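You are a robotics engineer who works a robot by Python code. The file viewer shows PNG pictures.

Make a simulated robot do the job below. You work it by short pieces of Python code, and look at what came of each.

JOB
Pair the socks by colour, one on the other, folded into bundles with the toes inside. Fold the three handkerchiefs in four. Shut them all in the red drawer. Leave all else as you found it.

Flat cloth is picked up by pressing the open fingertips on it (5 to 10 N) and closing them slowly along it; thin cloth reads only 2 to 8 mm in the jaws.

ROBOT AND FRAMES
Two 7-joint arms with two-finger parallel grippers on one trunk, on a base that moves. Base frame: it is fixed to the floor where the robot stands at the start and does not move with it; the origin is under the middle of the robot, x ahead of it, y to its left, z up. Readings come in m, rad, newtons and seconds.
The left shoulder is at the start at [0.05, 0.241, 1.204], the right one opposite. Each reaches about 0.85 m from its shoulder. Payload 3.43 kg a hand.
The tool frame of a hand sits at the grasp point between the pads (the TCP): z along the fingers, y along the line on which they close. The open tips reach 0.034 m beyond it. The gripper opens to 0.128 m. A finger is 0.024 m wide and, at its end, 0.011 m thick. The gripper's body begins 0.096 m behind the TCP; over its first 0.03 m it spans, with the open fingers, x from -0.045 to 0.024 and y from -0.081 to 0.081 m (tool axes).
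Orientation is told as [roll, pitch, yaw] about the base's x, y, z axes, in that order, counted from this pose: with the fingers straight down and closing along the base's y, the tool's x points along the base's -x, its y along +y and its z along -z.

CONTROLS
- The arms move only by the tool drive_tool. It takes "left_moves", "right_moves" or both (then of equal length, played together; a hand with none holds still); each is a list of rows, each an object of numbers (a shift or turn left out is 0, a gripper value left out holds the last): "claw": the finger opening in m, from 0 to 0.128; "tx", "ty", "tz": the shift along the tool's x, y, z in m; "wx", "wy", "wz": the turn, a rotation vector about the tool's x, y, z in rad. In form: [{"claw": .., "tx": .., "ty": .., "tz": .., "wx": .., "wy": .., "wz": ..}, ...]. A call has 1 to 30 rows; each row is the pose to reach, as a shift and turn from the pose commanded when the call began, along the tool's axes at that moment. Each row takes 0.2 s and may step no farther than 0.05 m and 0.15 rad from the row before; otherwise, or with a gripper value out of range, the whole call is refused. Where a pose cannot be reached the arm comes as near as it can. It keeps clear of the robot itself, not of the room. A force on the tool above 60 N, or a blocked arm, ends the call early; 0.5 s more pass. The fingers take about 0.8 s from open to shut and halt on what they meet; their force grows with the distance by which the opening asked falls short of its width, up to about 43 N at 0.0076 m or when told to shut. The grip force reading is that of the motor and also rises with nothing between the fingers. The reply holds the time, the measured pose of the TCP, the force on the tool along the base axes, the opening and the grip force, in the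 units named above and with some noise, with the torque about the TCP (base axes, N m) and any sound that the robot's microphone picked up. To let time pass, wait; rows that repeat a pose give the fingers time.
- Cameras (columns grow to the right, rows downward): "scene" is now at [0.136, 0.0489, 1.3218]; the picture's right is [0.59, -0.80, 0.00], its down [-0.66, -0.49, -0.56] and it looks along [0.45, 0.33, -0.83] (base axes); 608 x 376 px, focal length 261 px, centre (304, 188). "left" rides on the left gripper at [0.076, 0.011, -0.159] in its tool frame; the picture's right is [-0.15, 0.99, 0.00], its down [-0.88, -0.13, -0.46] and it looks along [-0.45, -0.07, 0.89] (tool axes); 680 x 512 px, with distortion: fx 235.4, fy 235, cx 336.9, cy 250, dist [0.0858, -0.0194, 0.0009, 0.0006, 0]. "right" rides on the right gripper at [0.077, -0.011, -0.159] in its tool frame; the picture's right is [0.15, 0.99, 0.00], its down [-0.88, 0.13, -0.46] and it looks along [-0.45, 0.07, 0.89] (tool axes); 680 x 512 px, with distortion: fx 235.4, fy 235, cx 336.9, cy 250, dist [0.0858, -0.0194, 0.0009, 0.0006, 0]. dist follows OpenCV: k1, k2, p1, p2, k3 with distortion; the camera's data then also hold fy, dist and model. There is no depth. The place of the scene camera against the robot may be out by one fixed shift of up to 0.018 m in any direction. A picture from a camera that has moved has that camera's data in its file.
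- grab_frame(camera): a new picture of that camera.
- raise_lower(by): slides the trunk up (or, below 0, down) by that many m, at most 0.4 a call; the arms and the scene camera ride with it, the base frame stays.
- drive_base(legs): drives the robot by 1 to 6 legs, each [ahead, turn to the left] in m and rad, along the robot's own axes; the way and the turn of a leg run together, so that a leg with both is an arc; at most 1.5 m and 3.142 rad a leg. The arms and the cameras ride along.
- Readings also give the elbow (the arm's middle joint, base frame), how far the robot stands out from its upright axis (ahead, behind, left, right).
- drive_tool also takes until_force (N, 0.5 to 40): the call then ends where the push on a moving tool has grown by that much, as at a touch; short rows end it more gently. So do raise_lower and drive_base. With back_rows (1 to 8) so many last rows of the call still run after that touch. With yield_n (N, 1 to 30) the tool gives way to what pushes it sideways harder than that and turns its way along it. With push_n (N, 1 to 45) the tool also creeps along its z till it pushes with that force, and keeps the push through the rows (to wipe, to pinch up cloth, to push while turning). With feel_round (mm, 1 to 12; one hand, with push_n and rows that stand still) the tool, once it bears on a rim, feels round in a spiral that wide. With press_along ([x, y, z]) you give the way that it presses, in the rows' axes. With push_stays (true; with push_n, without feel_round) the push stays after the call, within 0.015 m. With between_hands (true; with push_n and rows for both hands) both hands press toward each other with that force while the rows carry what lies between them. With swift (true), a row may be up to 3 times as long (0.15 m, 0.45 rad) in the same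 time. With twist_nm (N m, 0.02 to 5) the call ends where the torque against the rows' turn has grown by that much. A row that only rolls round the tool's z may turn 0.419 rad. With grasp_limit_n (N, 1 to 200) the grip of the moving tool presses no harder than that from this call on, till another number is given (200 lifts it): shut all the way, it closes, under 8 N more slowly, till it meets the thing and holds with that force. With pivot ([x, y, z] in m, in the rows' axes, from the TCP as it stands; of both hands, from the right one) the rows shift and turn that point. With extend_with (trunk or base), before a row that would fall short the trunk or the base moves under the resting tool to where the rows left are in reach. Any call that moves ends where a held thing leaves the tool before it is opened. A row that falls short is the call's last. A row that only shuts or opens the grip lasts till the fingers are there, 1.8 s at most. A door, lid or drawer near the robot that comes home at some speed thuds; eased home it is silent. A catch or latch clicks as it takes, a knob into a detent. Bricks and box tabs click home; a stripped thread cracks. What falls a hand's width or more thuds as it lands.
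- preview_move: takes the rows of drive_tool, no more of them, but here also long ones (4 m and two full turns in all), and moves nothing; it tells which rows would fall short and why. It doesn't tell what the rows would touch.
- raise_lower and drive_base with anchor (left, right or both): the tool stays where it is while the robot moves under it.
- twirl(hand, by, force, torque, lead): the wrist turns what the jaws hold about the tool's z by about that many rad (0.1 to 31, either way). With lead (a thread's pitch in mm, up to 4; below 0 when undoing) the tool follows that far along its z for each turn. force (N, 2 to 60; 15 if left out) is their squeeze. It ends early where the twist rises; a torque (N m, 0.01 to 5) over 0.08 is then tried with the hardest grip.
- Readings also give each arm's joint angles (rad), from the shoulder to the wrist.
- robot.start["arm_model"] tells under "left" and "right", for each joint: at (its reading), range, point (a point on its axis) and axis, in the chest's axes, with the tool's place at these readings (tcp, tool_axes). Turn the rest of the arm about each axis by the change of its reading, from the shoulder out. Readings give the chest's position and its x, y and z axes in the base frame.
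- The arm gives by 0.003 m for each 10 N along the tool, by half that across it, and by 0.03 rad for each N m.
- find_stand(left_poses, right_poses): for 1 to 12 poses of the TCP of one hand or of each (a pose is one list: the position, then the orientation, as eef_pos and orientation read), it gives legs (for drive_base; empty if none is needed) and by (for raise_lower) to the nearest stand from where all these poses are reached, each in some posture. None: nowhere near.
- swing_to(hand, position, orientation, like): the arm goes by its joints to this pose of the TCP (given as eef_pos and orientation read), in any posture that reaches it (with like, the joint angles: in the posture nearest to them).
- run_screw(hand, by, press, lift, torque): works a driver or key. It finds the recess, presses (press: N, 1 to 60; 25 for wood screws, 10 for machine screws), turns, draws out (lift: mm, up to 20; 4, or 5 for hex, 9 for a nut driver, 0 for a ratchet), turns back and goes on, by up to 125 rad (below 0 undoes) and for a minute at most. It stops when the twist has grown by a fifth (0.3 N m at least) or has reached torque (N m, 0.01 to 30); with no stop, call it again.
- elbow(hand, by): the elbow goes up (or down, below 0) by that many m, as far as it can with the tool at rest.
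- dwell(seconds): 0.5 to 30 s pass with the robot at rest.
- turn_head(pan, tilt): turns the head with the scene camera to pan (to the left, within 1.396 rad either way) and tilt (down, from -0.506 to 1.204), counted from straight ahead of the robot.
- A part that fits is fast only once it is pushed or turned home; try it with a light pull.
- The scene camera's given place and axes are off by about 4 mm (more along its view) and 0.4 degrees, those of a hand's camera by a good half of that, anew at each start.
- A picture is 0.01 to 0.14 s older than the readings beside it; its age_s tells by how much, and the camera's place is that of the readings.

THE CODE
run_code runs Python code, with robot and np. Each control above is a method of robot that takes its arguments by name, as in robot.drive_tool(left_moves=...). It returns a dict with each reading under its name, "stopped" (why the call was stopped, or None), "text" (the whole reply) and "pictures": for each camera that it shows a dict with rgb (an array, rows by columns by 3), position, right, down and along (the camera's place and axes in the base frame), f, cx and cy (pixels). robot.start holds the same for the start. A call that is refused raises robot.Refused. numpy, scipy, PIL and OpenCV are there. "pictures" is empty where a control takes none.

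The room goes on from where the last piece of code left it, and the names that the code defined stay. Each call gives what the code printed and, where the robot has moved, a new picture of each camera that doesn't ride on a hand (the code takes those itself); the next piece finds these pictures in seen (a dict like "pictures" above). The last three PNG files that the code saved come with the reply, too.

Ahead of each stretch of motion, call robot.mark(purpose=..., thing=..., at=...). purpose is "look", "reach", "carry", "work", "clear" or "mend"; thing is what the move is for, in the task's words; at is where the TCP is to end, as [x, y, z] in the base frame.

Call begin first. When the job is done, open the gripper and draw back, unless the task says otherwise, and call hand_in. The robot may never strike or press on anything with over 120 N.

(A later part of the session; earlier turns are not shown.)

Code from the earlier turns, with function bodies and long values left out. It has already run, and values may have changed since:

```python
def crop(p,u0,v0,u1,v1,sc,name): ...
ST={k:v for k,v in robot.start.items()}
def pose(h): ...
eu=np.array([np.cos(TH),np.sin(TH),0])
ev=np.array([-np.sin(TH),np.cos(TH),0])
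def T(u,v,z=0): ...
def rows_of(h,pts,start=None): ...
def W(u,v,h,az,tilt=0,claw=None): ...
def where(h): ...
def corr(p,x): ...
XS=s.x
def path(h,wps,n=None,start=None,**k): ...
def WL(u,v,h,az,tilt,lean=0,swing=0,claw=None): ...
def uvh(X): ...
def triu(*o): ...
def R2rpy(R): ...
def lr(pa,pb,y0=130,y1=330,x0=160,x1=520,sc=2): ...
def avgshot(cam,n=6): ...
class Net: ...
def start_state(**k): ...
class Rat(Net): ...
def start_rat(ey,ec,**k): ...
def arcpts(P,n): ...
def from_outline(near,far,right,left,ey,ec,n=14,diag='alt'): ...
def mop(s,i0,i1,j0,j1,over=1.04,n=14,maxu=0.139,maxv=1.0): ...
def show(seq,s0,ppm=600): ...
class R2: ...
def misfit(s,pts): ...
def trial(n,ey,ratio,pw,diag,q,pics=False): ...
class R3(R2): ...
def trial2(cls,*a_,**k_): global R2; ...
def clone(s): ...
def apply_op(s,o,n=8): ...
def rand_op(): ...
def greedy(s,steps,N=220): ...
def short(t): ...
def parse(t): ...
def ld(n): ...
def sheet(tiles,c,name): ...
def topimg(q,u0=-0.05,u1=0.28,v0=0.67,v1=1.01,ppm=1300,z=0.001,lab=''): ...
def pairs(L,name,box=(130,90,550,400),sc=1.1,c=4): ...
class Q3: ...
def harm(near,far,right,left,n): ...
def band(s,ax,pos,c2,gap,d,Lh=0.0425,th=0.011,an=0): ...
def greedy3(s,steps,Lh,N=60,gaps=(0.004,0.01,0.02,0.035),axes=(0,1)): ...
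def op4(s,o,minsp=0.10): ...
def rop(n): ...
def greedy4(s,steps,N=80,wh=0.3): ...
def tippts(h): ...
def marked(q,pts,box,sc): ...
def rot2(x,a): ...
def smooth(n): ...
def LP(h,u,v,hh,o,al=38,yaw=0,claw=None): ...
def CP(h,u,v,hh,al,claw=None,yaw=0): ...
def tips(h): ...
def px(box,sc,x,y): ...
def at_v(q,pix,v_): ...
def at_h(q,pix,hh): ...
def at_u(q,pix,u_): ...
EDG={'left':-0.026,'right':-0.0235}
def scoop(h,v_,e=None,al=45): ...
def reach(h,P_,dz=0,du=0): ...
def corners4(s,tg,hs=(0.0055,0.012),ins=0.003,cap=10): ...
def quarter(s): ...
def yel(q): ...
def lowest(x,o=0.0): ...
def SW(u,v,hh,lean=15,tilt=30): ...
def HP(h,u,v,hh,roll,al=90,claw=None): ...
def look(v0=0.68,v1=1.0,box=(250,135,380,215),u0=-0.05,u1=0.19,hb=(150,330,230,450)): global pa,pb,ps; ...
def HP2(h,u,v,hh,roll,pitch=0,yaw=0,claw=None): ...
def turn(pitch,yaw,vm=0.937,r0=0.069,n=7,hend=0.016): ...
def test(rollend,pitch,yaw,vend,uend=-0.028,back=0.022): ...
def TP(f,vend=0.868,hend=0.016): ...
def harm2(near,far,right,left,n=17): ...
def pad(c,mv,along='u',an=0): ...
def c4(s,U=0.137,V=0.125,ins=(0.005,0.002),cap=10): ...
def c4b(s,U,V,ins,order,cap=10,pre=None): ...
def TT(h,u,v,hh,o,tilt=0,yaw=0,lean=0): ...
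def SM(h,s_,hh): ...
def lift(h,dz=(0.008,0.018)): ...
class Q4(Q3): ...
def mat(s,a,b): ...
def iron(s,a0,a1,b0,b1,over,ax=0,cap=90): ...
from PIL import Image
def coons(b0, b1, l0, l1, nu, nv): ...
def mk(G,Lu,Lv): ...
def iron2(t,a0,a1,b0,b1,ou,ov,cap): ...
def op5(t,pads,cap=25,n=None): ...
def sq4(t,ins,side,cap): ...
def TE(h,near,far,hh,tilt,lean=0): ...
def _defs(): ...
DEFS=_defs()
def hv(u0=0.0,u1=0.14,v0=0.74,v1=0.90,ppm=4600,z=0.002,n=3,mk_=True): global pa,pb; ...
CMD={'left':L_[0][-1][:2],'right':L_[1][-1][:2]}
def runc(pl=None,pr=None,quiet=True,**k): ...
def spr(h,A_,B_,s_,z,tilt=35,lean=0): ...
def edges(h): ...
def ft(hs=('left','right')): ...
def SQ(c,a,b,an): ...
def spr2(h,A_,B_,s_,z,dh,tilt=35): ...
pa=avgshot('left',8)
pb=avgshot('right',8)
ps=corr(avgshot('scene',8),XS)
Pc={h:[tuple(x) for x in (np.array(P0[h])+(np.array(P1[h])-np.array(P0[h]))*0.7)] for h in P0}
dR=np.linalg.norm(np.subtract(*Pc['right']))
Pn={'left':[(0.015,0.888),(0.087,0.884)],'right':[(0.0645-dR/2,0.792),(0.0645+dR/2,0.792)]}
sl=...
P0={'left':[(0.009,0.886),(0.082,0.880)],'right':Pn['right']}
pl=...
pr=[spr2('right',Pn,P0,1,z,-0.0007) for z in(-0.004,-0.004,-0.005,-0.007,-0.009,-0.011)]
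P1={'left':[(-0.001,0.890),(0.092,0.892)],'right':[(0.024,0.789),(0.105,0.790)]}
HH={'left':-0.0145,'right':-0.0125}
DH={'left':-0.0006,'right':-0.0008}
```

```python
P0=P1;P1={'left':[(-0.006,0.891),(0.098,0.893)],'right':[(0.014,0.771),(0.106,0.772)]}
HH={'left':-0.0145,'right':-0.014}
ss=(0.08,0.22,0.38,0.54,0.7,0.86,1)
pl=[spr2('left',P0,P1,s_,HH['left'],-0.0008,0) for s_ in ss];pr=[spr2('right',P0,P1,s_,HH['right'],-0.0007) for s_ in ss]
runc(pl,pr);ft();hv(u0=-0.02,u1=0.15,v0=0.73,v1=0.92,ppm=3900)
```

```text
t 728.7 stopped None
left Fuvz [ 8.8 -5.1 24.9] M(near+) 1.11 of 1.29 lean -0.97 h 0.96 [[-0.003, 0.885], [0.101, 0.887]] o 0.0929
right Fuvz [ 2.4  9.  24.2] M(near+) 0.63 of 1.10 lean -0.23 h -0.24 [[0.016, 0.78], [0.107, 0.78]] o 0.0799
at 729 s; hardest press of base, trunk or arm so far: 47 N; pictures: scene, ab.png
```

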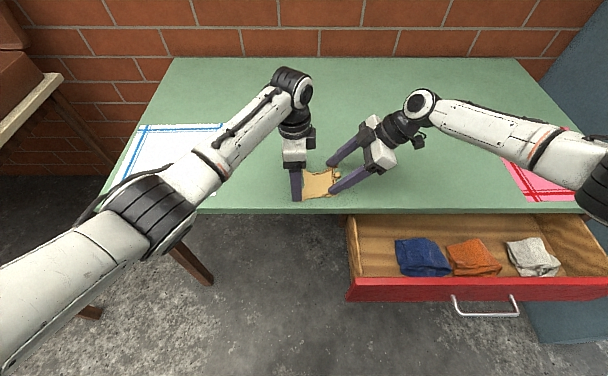

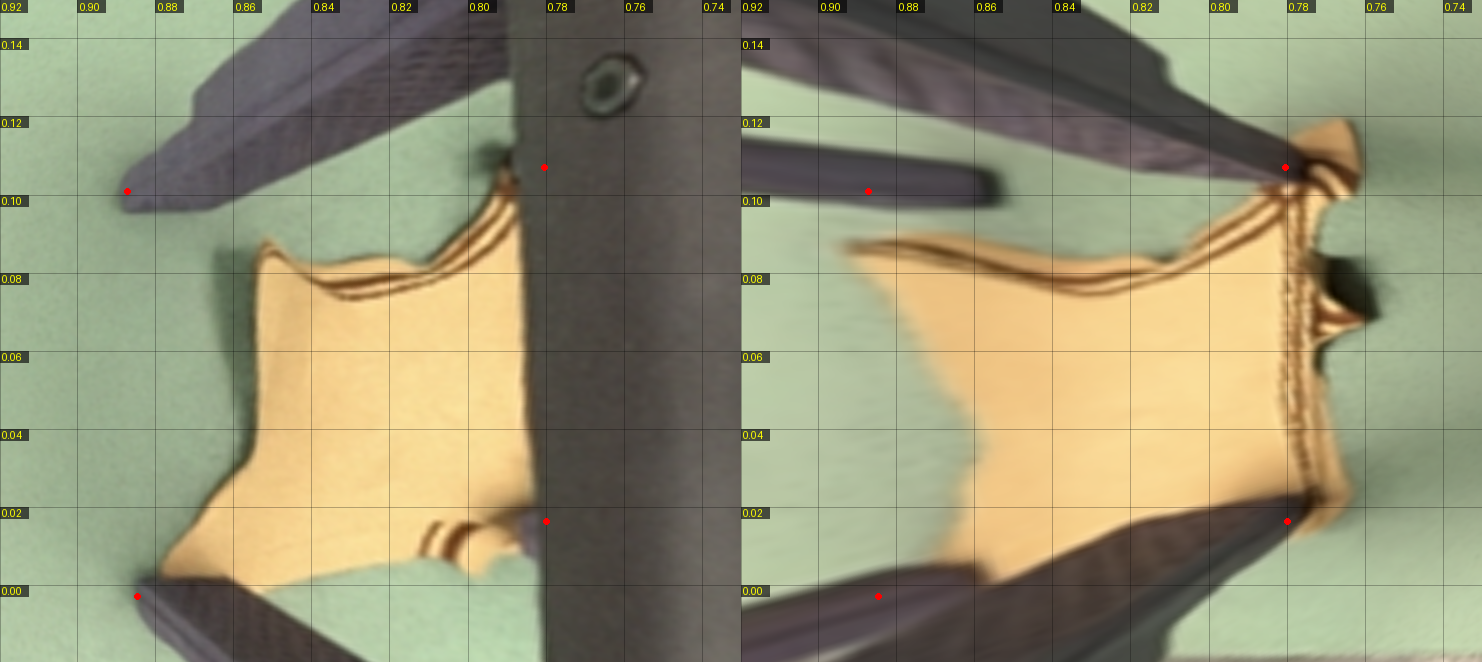

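```python
Pm={h:[tuple(e[:2]) for e in edges(h)] for h in P0}
Pu={'left':[(0.02,0.96),(0.08,0.96)],'right':[(0.035,0.765),(0.095,0.765)]}
pl=[spr2('left',P1,Pm,s_,z,0,0) for s_,z in((0.5,-0.008),(1,-0.001),(1,0.008),(1,0.02))]+[spr2('left',Pm,Pu,s_,z,0,t_) for s_,z,t_ in((0.1,0.032,2),(0.35,0.04,6),(0.65,0.045,10),(0.9,0.045,14),(1,0.045,15))]
pr=[spr2('right',P1,Pm,s_,z,0,35) for s_,z in((0.5,-0.008),(1,-0.001),(1,0.008),(1,0.02))]+[spr2('right',Pm,Pu,s_,z,0,t_) for s_,z,t_ in((0.1,0.03,31),(0.35,0.036,25),(0.65,0.04,18),(0.9,0.04,12),(1,0.04,10))]
runc(pl,pr);ft();hv(u0=-0.02,u1=0.15,v0=0.73,v1=0.92,ppm=3900,n=5)
crop(pb,260,130,420,290,6,'r.png');ps=corr(avgshot('scene',8),XS);crop(ps,280,150,355,215,12,'c.png')
```

```text
t 732.4 stopped None
left Fuvz [ 0.8 -2.   0.1] M(near+) -0.01 of 0.00 lean -0.16 h 44.76 [[0.02, 0.96], [0.08, 0.96]] o 0.049
right Fuvz [ 2.4 -0.7  3.6] M(near+) 0.55 of 0.11 lean 0.11 h 39.04 [[0.034, 0.764], [0.095, 0.765]] o 0.0497
at 732 s; hardest press of base, trunk or arm so far: 47 N; pictures: scene, ab.png, r.png, c.png
```

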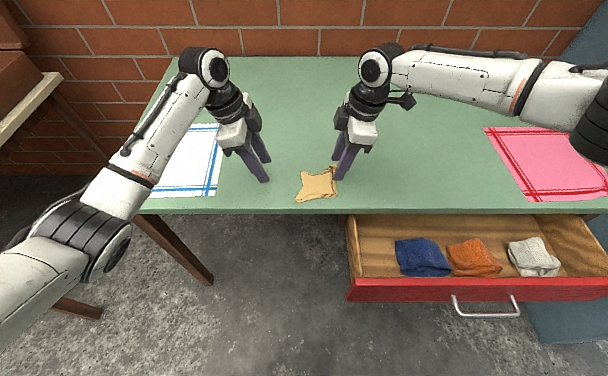

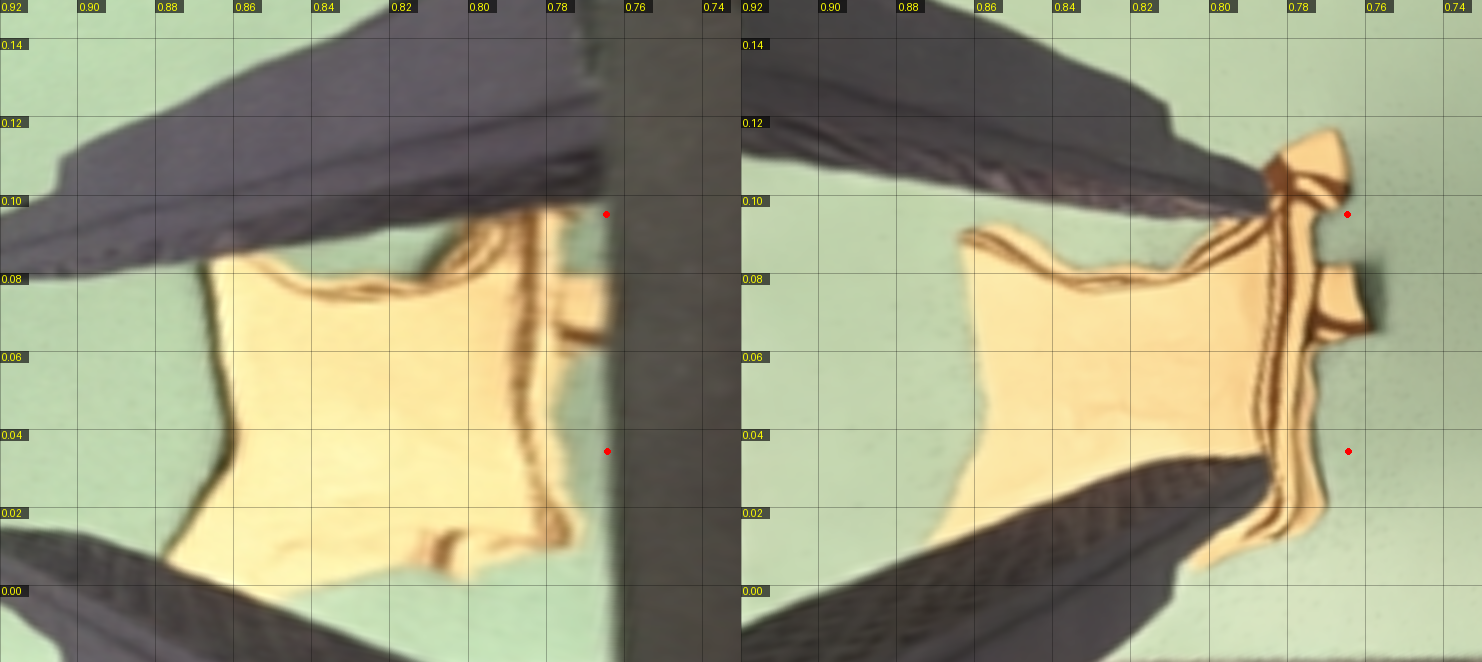

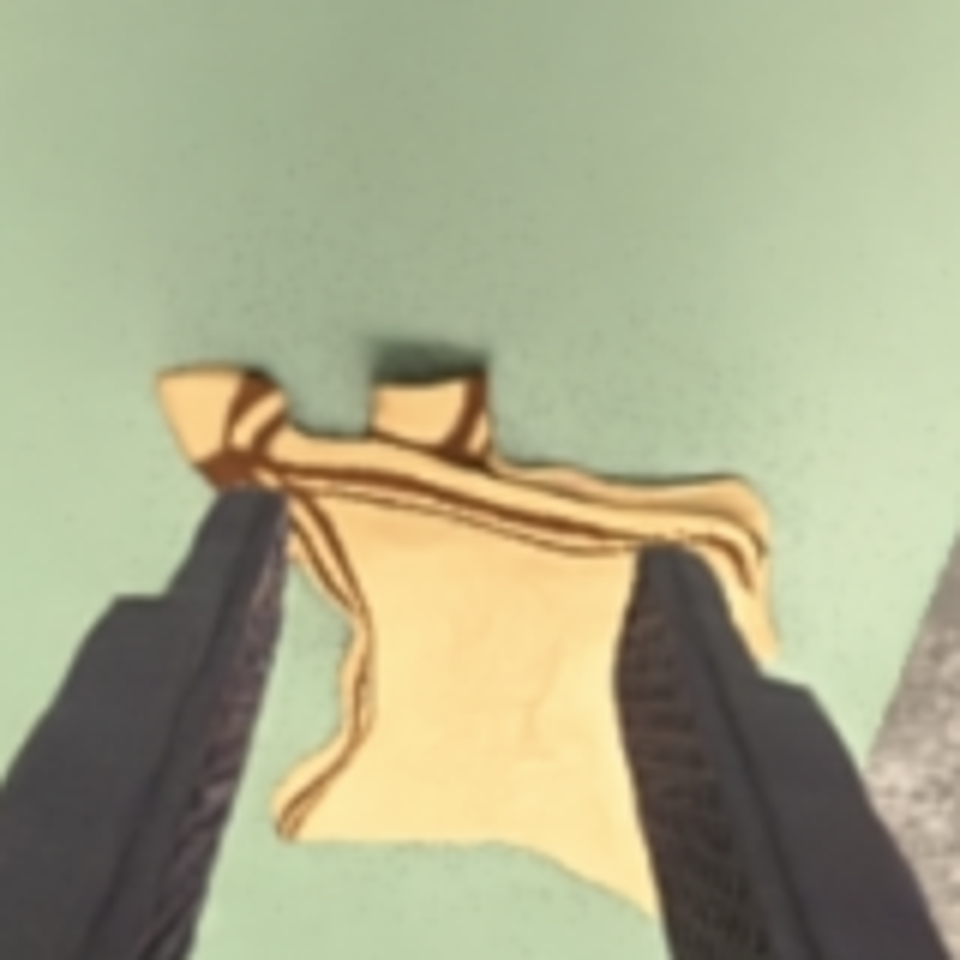

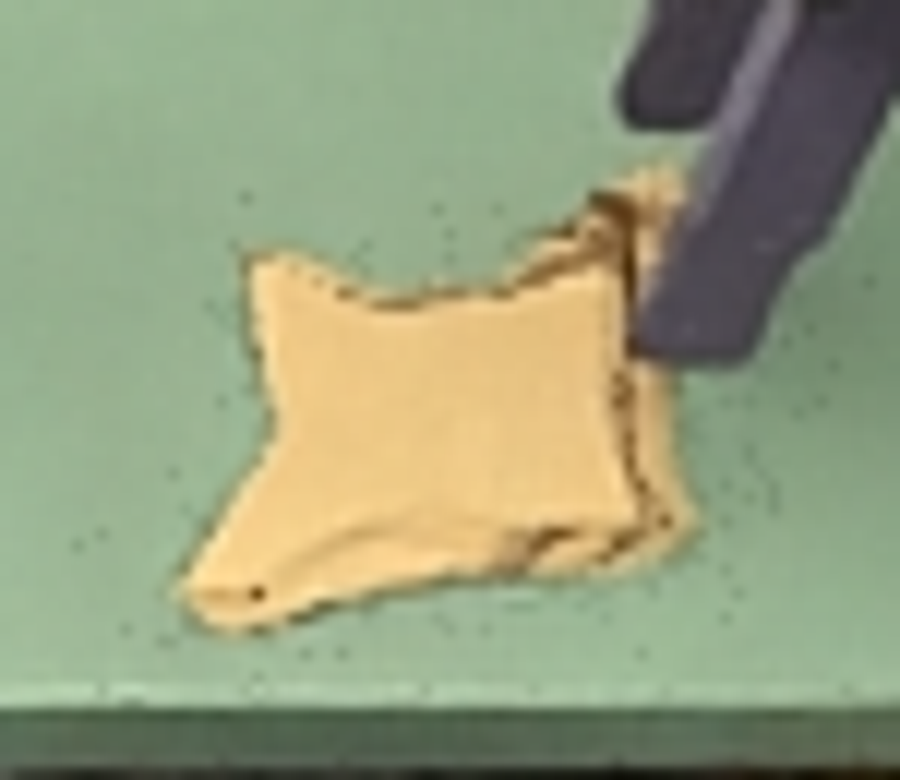

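```python
for h in('left','right'): CMD[h]=CMD[h]
c0=np.array((0.048,0.822));c1=np.array((0.0445,0.885))
def pathc(h,wps,**k): return path(h,wps,start=CMD[h],**k)
pr=pathc('right',[W(*c0,0.012,90,0,0.036)],v=0.15)+[W(*c0,z,90,0,0.036) for z in(0.004,-0.001,-0.002)]
n=19;ss=np.cumsum(np.minimum(1,np.minimum(np.arange(1,n+1),np.arange(n,0,-1))/2));ss/=ss[-1]
pr+=[W(*(c0+(c1-c0)*s_),-0.002,90-142*s_,0,0.036) for s_ in ss]
print(len(pr),reach('right',pr[-1]),np.diff(ss).max()*142*np.pi/180)
def pvc(pl=None,pr=None):
    a={h+'_moves':rows_of(h,p_,CMD[h]) for h,p_ in(('left',pl),('right',pr)) if p_};t_=robot.preview_move(**a)['text'];print('preview(%d):'%len(pl or pr),t_);return t_
pl=pathc('left',[TT('left',0.0,1.04,0.05,0.047,8,0,15)],n=len(pr))
t_=pvc(pl,pr)
if 'every row is in reach' in t_:
    robot.mark(purpose='mend',thing='yellow handkerchief: turn its top corner over the table edge',at=[float(x) for x in pr[-1][0]])
    runc(pl,pr);ft(['right']);hv(u0=-0.07,u1=0.15,v0=0.78,v1=0.99,ppm=3400,n=3)
```

```text
27 (np.float64(0.0), np.float64(0.63), np.float64(-1.27)) 0.13768708543510827
preview(27): every row is in reach
t 738.2 stopped None
right Fuvz [-0.1 -2.2 12.3] M(near+) -0.23 of 0.29 lean 0.17 h 1.10 [[0.018, 0.881], [0.055, 0.91]] o 0.0356
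at 738 s; hardest press of base, trunk or arm so far: 47 N; pictures: scene, ab.png
```

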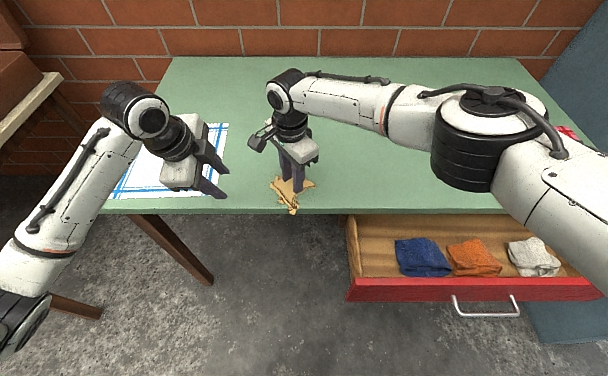

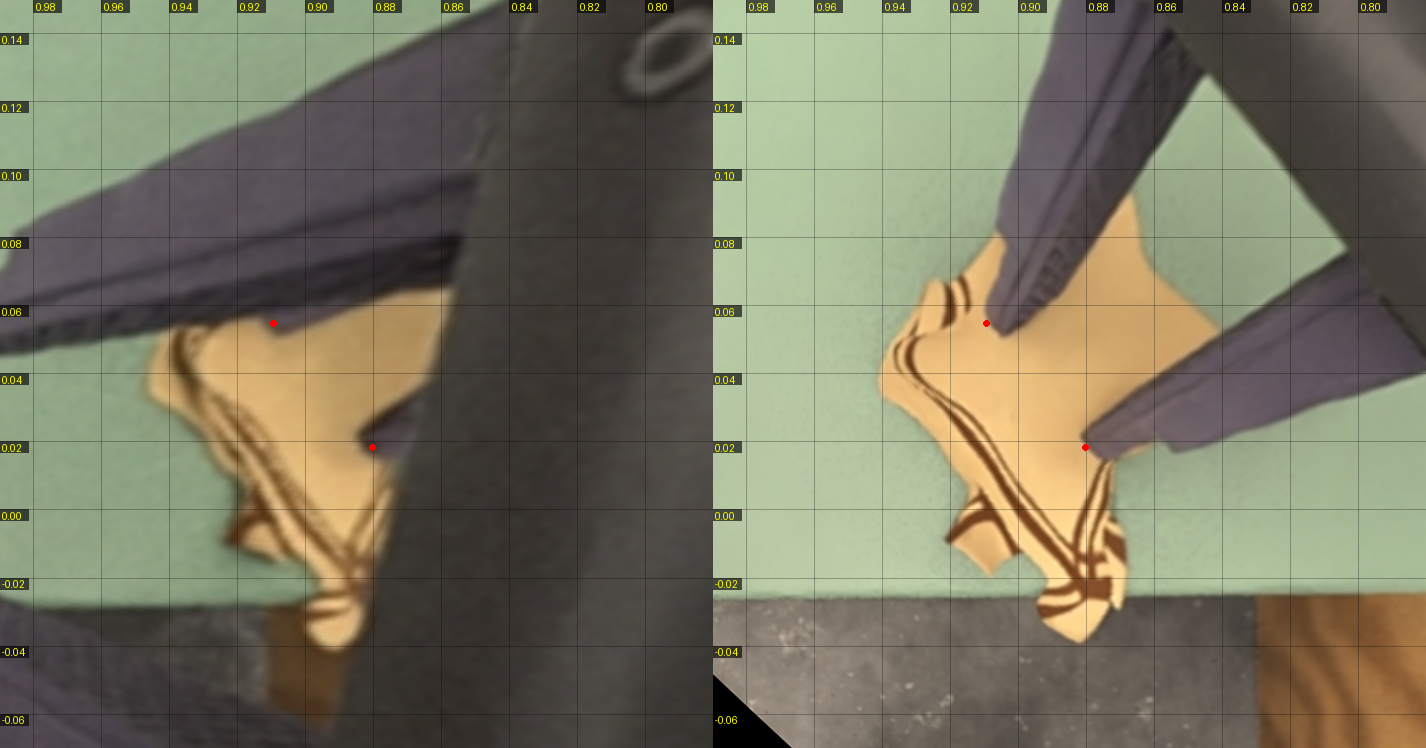

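```python
e=EDG['left'];vs=0.892
pr=[W(c1[0]-0.002,c1[1],-0.002,-52,0,0.036),W(c1[0]-0.004,c1[1],-0.001,-52,0,0.036),W(c1[0]-0.004,c1[1],0.006,-52,0,0.036),W(c1[0]-0.004,c1[1],0.018,-52,0,0.036)]
pr+=path('right',[W(0.04,0.80,0.05,0,0,0.04),TT('right',0.03,0.70,0.07,0.05,20)],start=pr[-1][:2],n=21)
pl=[(*CMD['left'],0.047)]*5;pl+=path('left',[LP('left',e-0.05,0.95,0.02,0.047,40),LP('left',e-0.045,vs,0.003,0.047,45),LP('left',e-0.024,vs,-0.019,0.045,45)],start=CMD['left'],n=len(pr)-5)
t_=pvc(pl,pr)
if 'every row is in reach' in t_:
    robot.mark(purpose='mend',thing='yellow handkerchief: take its top corner',at=[float(x) for x in scoop('left',vs)[-1][0]])
    runc(pl,pr);pa=avgshot('left',3);crop(pa,240,140,440,300,5,'l.png');ps=corr(avgshot('scene',5),XS);crop(ps,250,150,350,235,10,'c.png')
```

```text
preview(25): every row is in reach
t 744.2 stopped None
at 744 s; hardest press of base, trunk or arm so far: 47 N; pictures: scene, l.png, c.png
```

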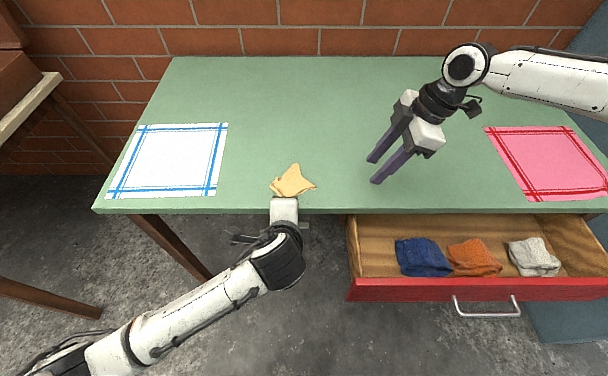

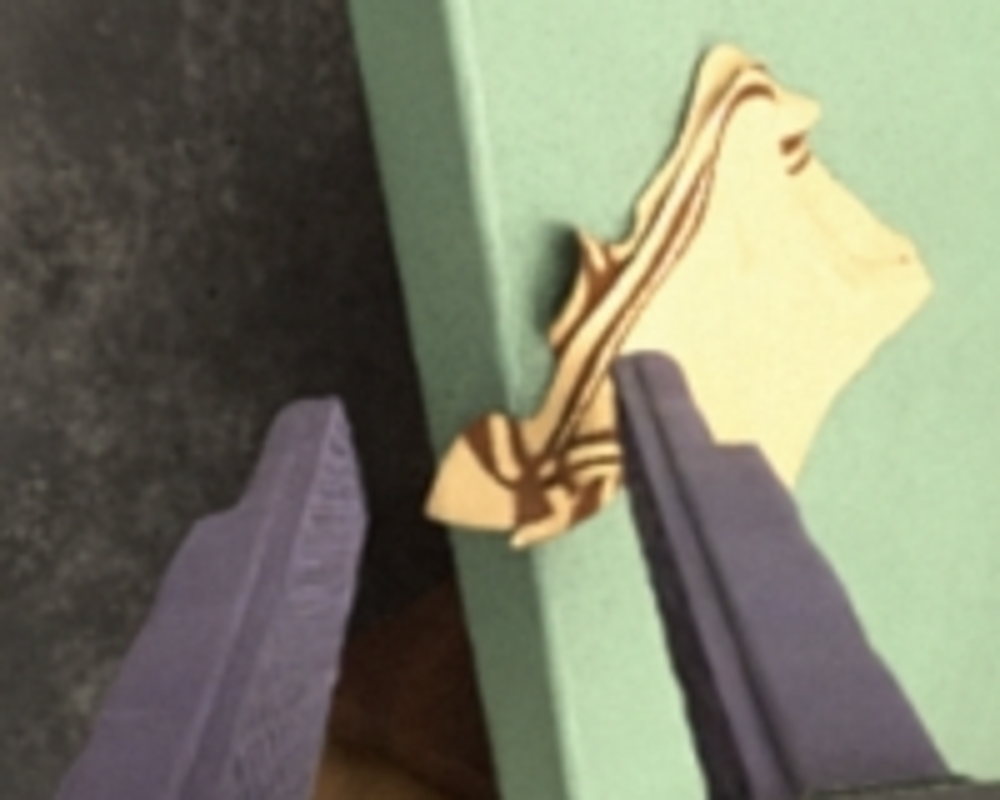

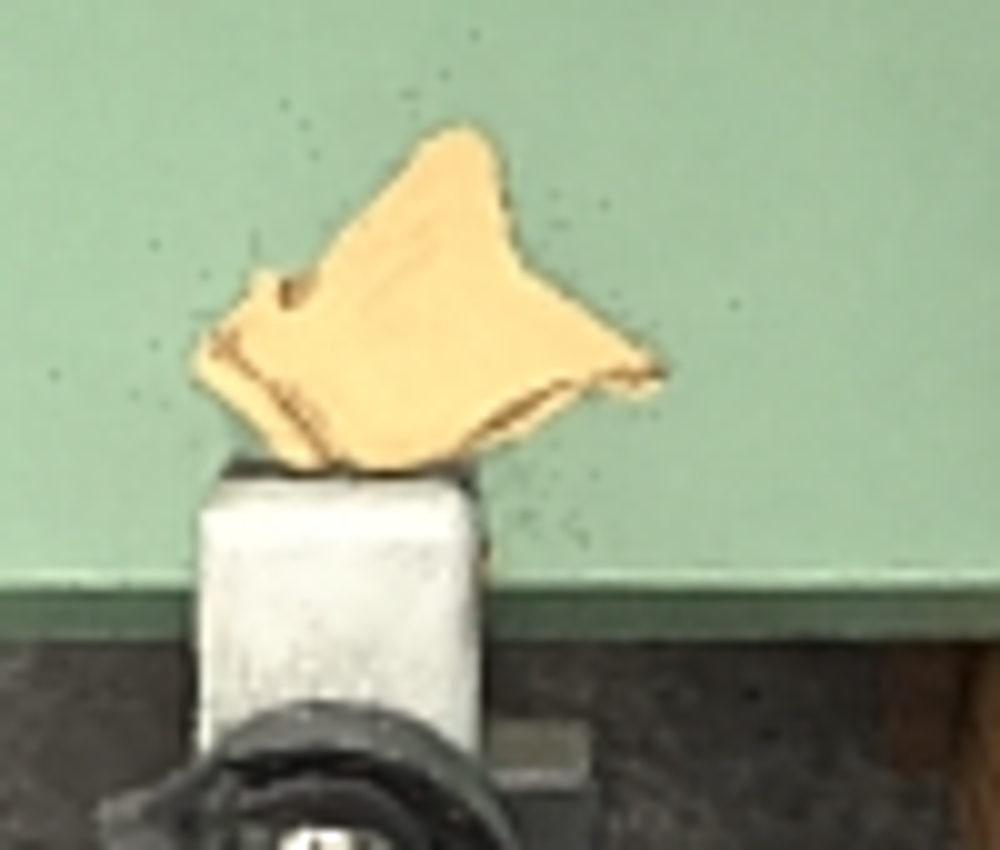

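```python
runc(scoop('left',vs));print(ST['left_opening'],ST['left_gripper_force'])
pa=avgshot('left',2);crop(pa,240,140,440,300,4,'l.png')
if ST['left_opening']>0.0008:
    pl=path('left',[CP('left',-0.015,vs,0.05,42,0.0),TT('left',0.02,0.91,0.17,0.0,20,0,28),TT('left',0.03,0.92,0.33,0.0,40,0,15)],start=CMD['left'],v=0.13,claw0=0.0)
    pr=path('right',[TT('right',0.03,0.70,0.15,0.05,65)],start=CMD['right'],n=len(pl))
    t_=pvc(pl,pr)
    if 'every row is in reach' in t_:
        robot.mark(purpose='mend',thing='yellow handkerchief: let it fall open',at=[float(x) for x in pl[-1][0]])
        runc(pl,pr);print(ST['left_opening']);pa=avgshot('left',2);pb=avgshot('right',2);lr(pa,pb,0,400,120,560,1.5);ps=corr(avgshot('scene',5),XS);crop(ps,210,30,370,215,5,'c.png')
```

```text
t 746.8 stopped None
0.0018 42.9
preview(16): every row is in reach
t 750.4 stopped None
0.0018
at 752 s; hardest press of base, trunk or arm so far: 47 N; pictures: scene, l.png, lr.png, c.png
```

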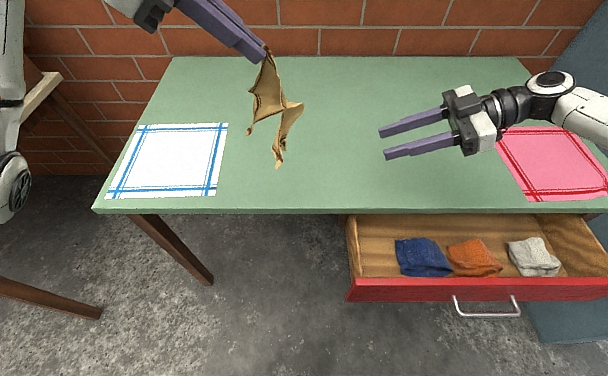

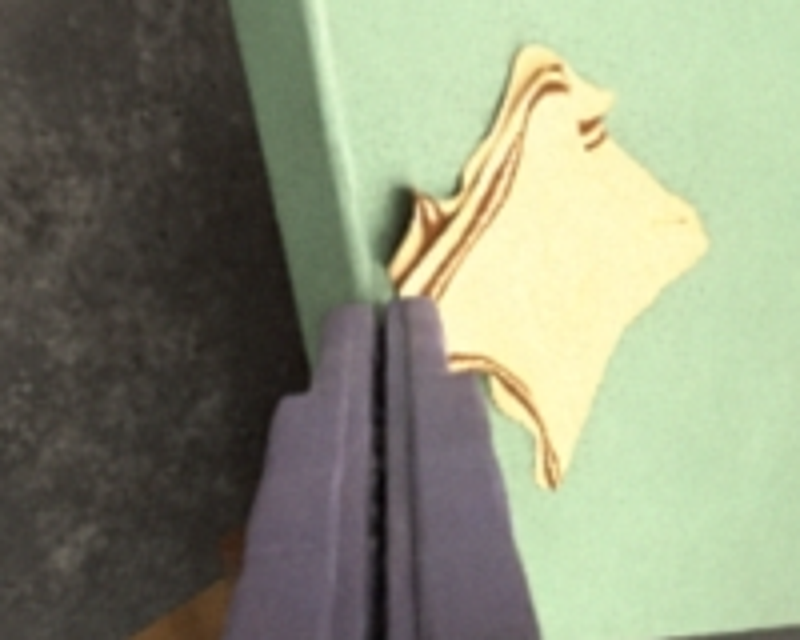

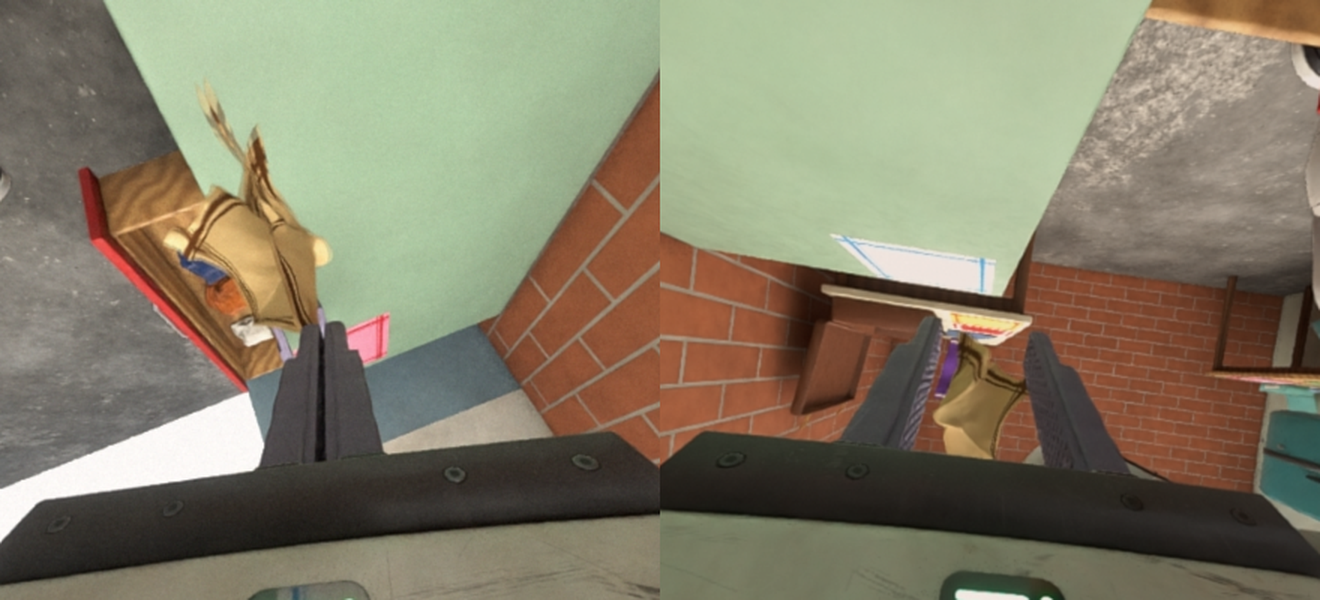

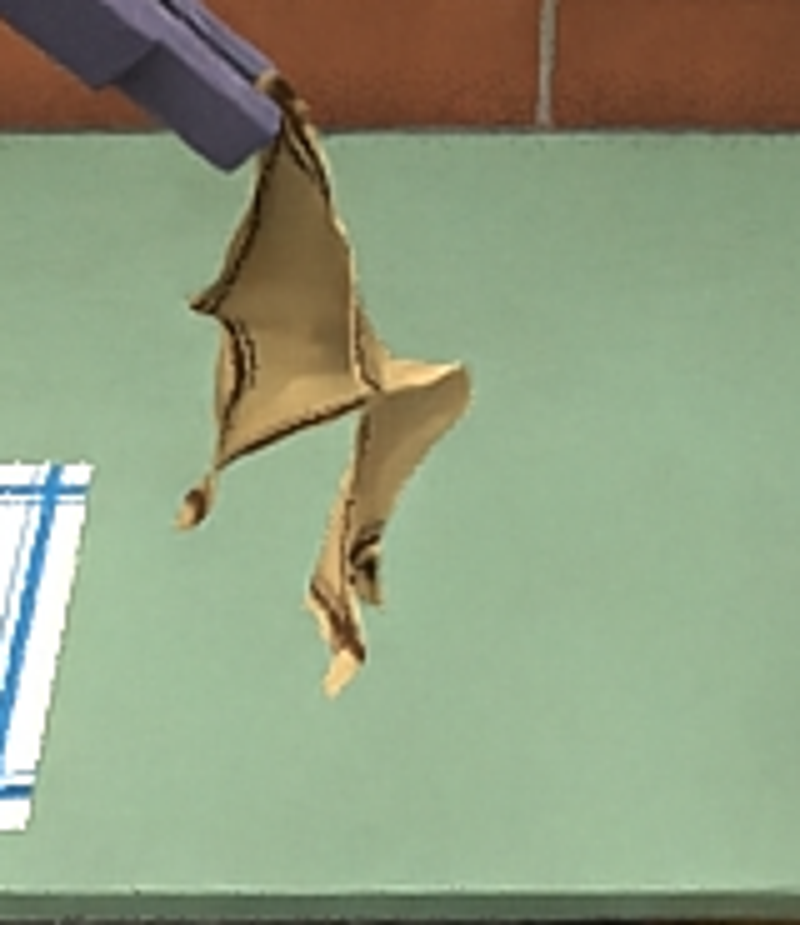

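```python
pa=avgshot('left',6);pb=avgshot('right',6);ps=corr(avgshot('scene',8),XS)
crop(pa,215,40,375,240,5,'l.png');crop(pb,270,195,400,315,8,'r.png');crop(ps,235,40,315,175,8,'c.png')
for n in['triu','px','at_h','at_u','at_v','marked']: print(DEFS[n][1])
print(uvh(pa['position']),uvh(pb['position']),uvh(ps['position']),where('left'))
```

```text
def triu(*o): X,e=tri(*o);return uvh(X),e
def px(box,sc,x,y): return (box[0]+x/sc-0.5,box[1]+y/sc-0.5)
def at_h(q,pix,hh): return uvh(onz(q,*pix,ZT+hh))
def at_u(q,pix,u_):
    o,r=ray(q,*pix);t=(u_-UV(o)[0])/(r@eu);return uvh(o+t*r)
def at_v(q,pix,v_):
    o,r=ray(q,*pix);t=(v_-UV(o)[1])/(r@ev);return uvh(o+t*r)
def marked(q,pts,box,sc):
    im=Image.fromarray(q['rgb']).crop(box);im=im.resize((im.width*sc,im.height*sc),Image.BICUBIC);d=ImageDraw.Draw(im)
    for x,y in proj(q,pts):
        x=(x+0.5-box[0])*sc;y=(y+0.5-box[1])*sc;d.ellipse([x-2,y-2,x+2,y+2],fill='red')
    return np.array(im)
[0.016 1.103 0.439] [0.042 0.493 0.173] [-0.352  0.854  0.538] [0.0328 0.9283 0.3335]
at 752 s; hardest press of base, trunk or arm so far: 47 N; pictures: l.png, r.png, c.png
```

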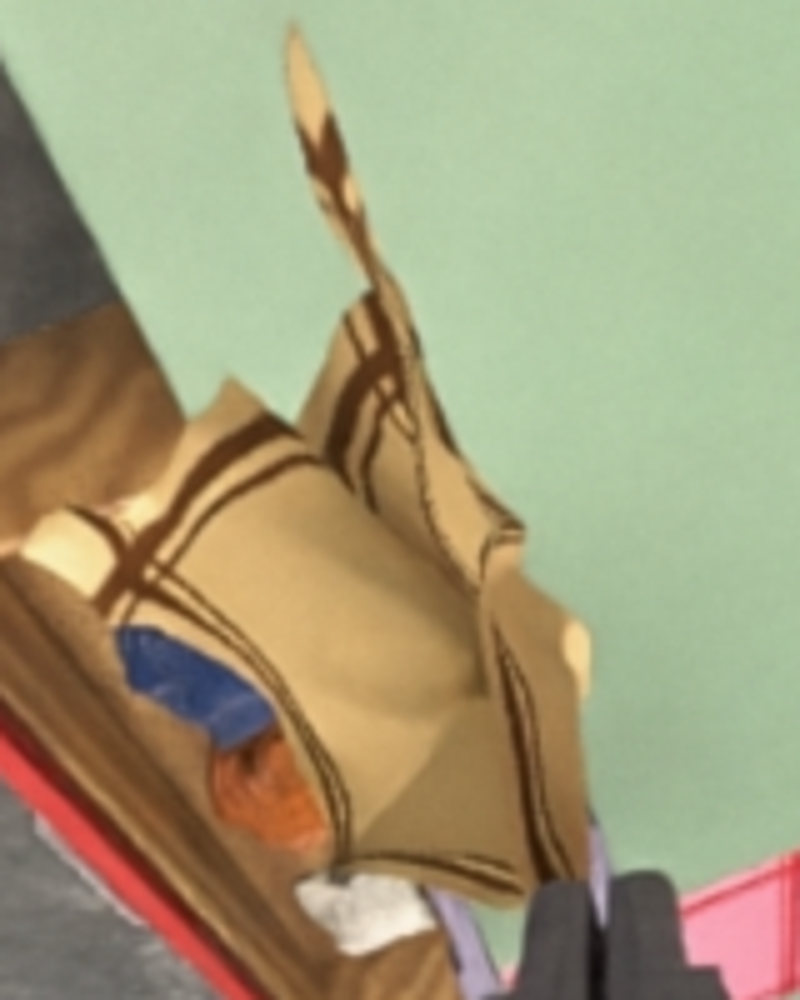

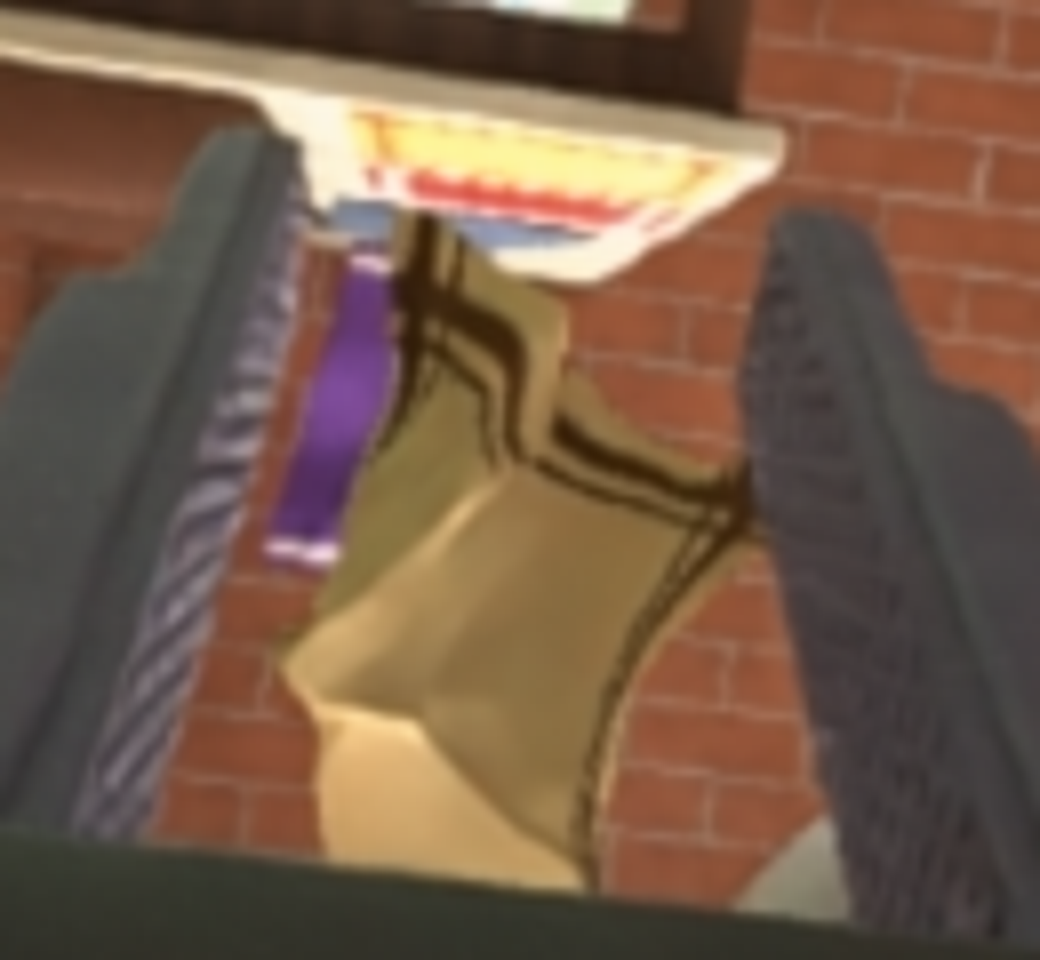

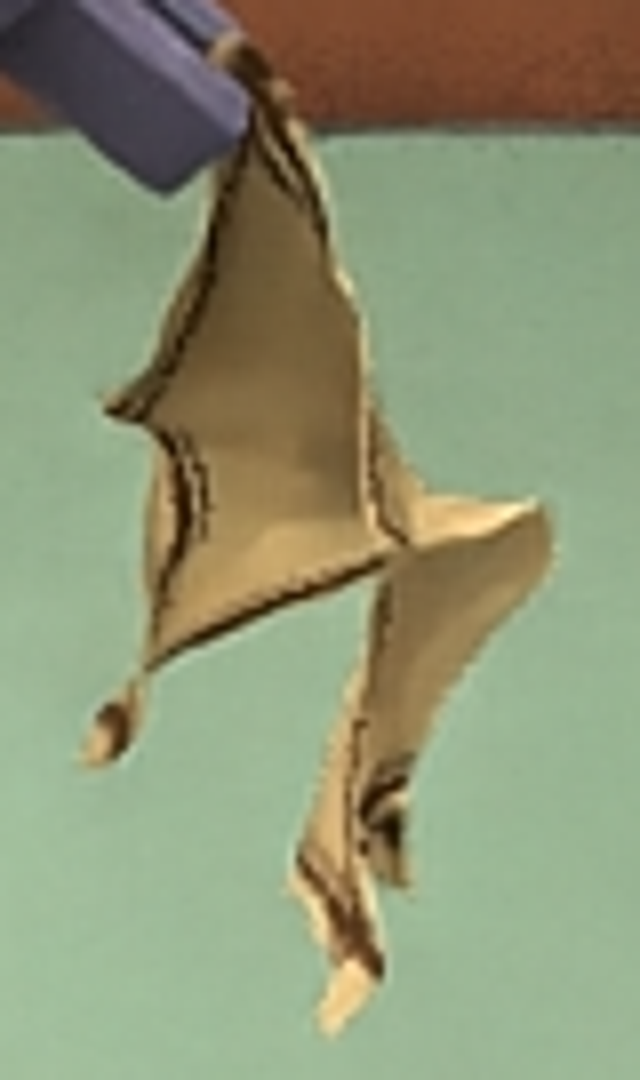

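```python
bl=((215,40,375,240),5);br=((270,195,400,315),8);bs=((235,40,315,175),8)
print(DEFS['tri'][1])
Lp=lambda x,y:(pa,*px(*bl,x,y));Rp=lambda x,y:(pb,*px(*br,x,y));Sp=lambda x,y:(ps,*px(*bs,x,y))
for nm,o in dict(Atip=[Lp(22,552),Sp(88,765)],Across=[Lp(135,572),Sp(150,665),Rp(735,505)],Across2=[Lp(135,572),Rp(735,505)],midHA=[Lp(340,878),Sp(105,405)],Btip=[Lp(293,22),Sp(328,1035)],Bcross=[Lp(325,160),Sp(350,945)],D=[Lp(365,292),Sp(408,888)],Dcross=[Lp(380,365),Rp(415,300)],C=[Lp(588,640),Sp(548,505),Rp(278,662)],W=[Lp(522,535),Sp(405,545)],earAD=[Lp(232,378),Rp(565,370)],Aedge1=[Lp(72,505),Sp(125,750)],Aedge2=[Lp(105,612),Sp(100,705)]).items():
    try: print(nm,*triu(*o))
    except Exception as ex: print(nm,ex)
p_,R_=pose('left');print('left axes uvh',np.round(np.array([eu,ev,[0,0,1]])@R_,2))
```

```text
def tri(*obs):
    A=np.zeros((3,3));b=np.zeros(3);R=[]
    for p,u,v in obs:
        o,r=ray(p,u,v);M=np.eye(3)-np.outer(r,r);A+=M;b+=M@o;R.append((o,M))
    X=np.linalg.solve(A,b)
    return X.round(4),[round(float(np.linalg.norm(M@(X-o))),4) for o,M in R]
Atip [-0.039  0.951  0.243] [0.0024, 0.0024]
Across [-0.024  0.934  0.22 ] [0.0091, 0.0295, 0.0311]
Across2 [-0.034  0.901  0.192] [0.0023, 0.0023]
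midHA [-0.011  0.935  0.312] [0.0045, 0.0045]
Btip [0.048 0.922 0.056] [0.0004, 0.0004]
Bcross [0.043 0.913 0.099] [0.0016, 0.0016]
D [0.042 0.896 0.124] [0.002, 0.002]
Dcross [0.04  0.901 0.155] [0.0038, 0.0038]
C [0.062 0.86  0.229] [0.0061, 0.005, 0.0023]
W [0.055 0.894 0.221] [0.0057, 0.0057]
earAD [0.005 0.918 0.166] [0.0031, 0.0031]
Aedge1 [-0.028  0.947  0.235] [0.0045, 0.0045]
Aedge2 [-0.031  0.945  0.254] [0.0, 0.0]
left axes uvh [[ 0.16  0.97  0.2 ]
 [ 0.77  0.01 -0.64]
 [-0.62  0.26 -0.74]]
at 752 s; hardest press of base, trunk or arm so far: 47 N; pictures: none, as the robot has not moved
```

```python
for nm,o in dict(Atip=[Lp(22,552),Sp(328,1035)],Across=[Lp(135,572),Sp(350,945),Rp(735,505)],Aedge1=[Lp(72,505),Sp(380,975)],Aedge2=[Lp(105,612),Sp(295,865)],Aedge1b=[Lp(72,505),Sp(295,865)],Aedge2b=[Lp(105,612),Sp(380,975)],midHA=[Lp(340,878),Sp(395,545),Rp(590,870)],Btip=[Lp(293,22),Sp(85,765)],Bcross=[Lp(325,160),Sp(120,720)],D=[Lp(365,292),Sp(150,665),Rp(420,210)],Dcross=[Lp(380,365),Rp(415,300)],W=[Lp(522,535),Sp(105,405)],earAD=[Lp(232,378),Rp(565,370),Sp(408,888)]).items():
    try: print(nm,*triu(*o))
    except Exception as ex: print(nm,ex)
```

```text
Atip [-0.057  0.905  0.182] [0.0008, 0.0008]
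Across [-0.034  0.9    0.19 ] [0.0019, 0.0022, 0.0032]
Aedge1 [-0.04   0.9    0.175] [0.0076, 0.0076]
Aedge2 [-0.04   0.911  0.216] [0.002, 0.002]
Aedge1b [-0.033  0.918  0.202] [0.0092, 0.0092]
Aedge2b [-0.047  0.893  0.192] [0.0003, 0.0003]
midHA [-0.012  0.886  0.276] [0.006, 0.0016, 0.0062]
Btip [0.04  0.974 0.17 ] [0.0016, 0.0016]
Bcross [0.037 0.962 0.188] [0.0017, 0.0017]
D [0.048 0.942 0.162] [0.0193, 0.0305, 0.0297]
Dcross [0.04  0.901 0.155] [0.0038, 0.0038]
W [0.042 0.95  0.274] [0.0011, 0.0011]
earAD [0.006 0.9   0.161] [0.012, 0.0065, 0.0097]
at 752 s; hardest press of base, trunk or arm so far: 47 N; pictures: none, as the robot has not moved
```

```python
def GP(u,v,hh,az,tilt,back=0,claw=None):
    x=WL(0,0,0,az,tilt,claw=claw);return (T(u,v,hh)-x[1][:,2]*(0.034+back),x[1],claw)
gA=(-0.039,0.902,0.185)
pr=path('right',[GP(-0.05,0.79,0.19,50,63,0,0.05),GP(*gA,20,62,0.04,0.05)],start=CMD['right'],v=0.15)
t_=pvc(None,pr)
if 'every row is in reach' in t_:
    robot.mark(purpose='mend',thing='yellow handkerchief: take the neighbouring corner',at=[float(x) for x in GP(*gA,20,62)[0]])
    runc(None,pr);pa=avgshot('left',3);pb=avgshot('right',3);ps=corr(avgshot('scene',5),XS)
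    Image.fromarray(marked(pb,np.array([T(*gA),T(-0.057,0.905,0.182)]),(250,150,430,320),5)).save('r.png');Image.fromarray(marked(pa,np.array([T(*gA),T(-0.057,0.905,0.182)]),(170,60,350,230),5)).save('l.png')
```

```text
preview(14): every row is in reach
t 755.9 stopped None
at 757 s; hardest press of base, trunk or arm so far: 47 N; pictures: scene, r.png, l.png
```

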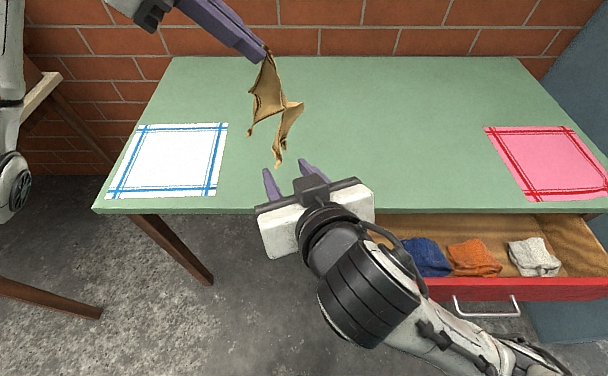

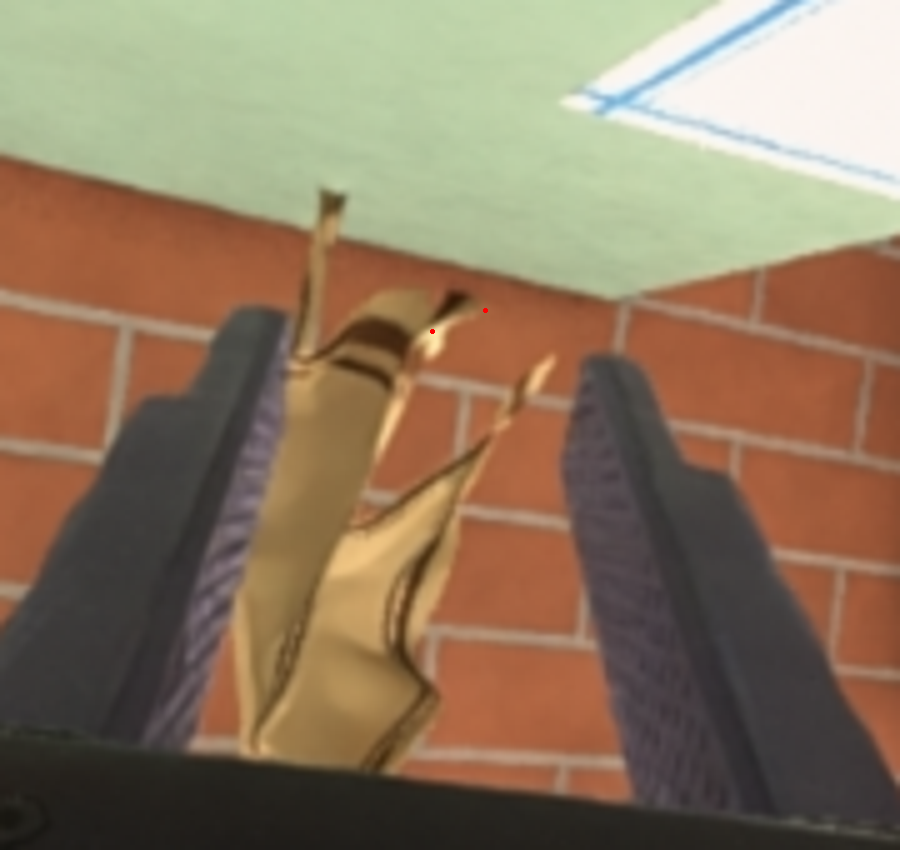

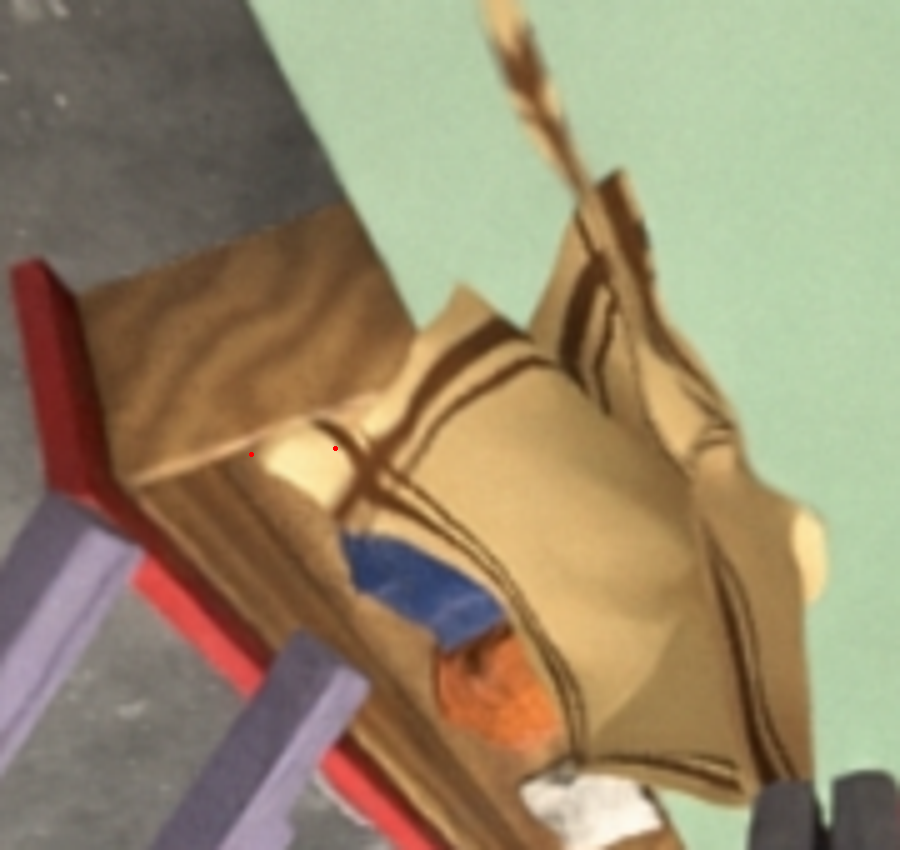

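```python
gA=(-0.036,0.902,0.184)
pr=[GP(*gA,20,62,b_,c_) for b_,c_ in((0.034,0.048),(0.022,0.044),(0.011,0.04),(0.003,0.032),(0,0.018),(0,0.0),(0,0.0),(0,0.0))]
runc(None,pr);print(ST['right_opening'],ST['right_gripper_force'])
pa=avgshot('left',3);pb=avgshot('right',3);crop(pa,170,60,350,230,5,'l.png');crop(pb,250,150,430,320,4,'r.png')
```

```text
t 758.7 stopped None
0.0018 43.4
at 760 s; hardest press of base, trunk or arm so far: 47 N; pictures: scene, l.png, r.png
```

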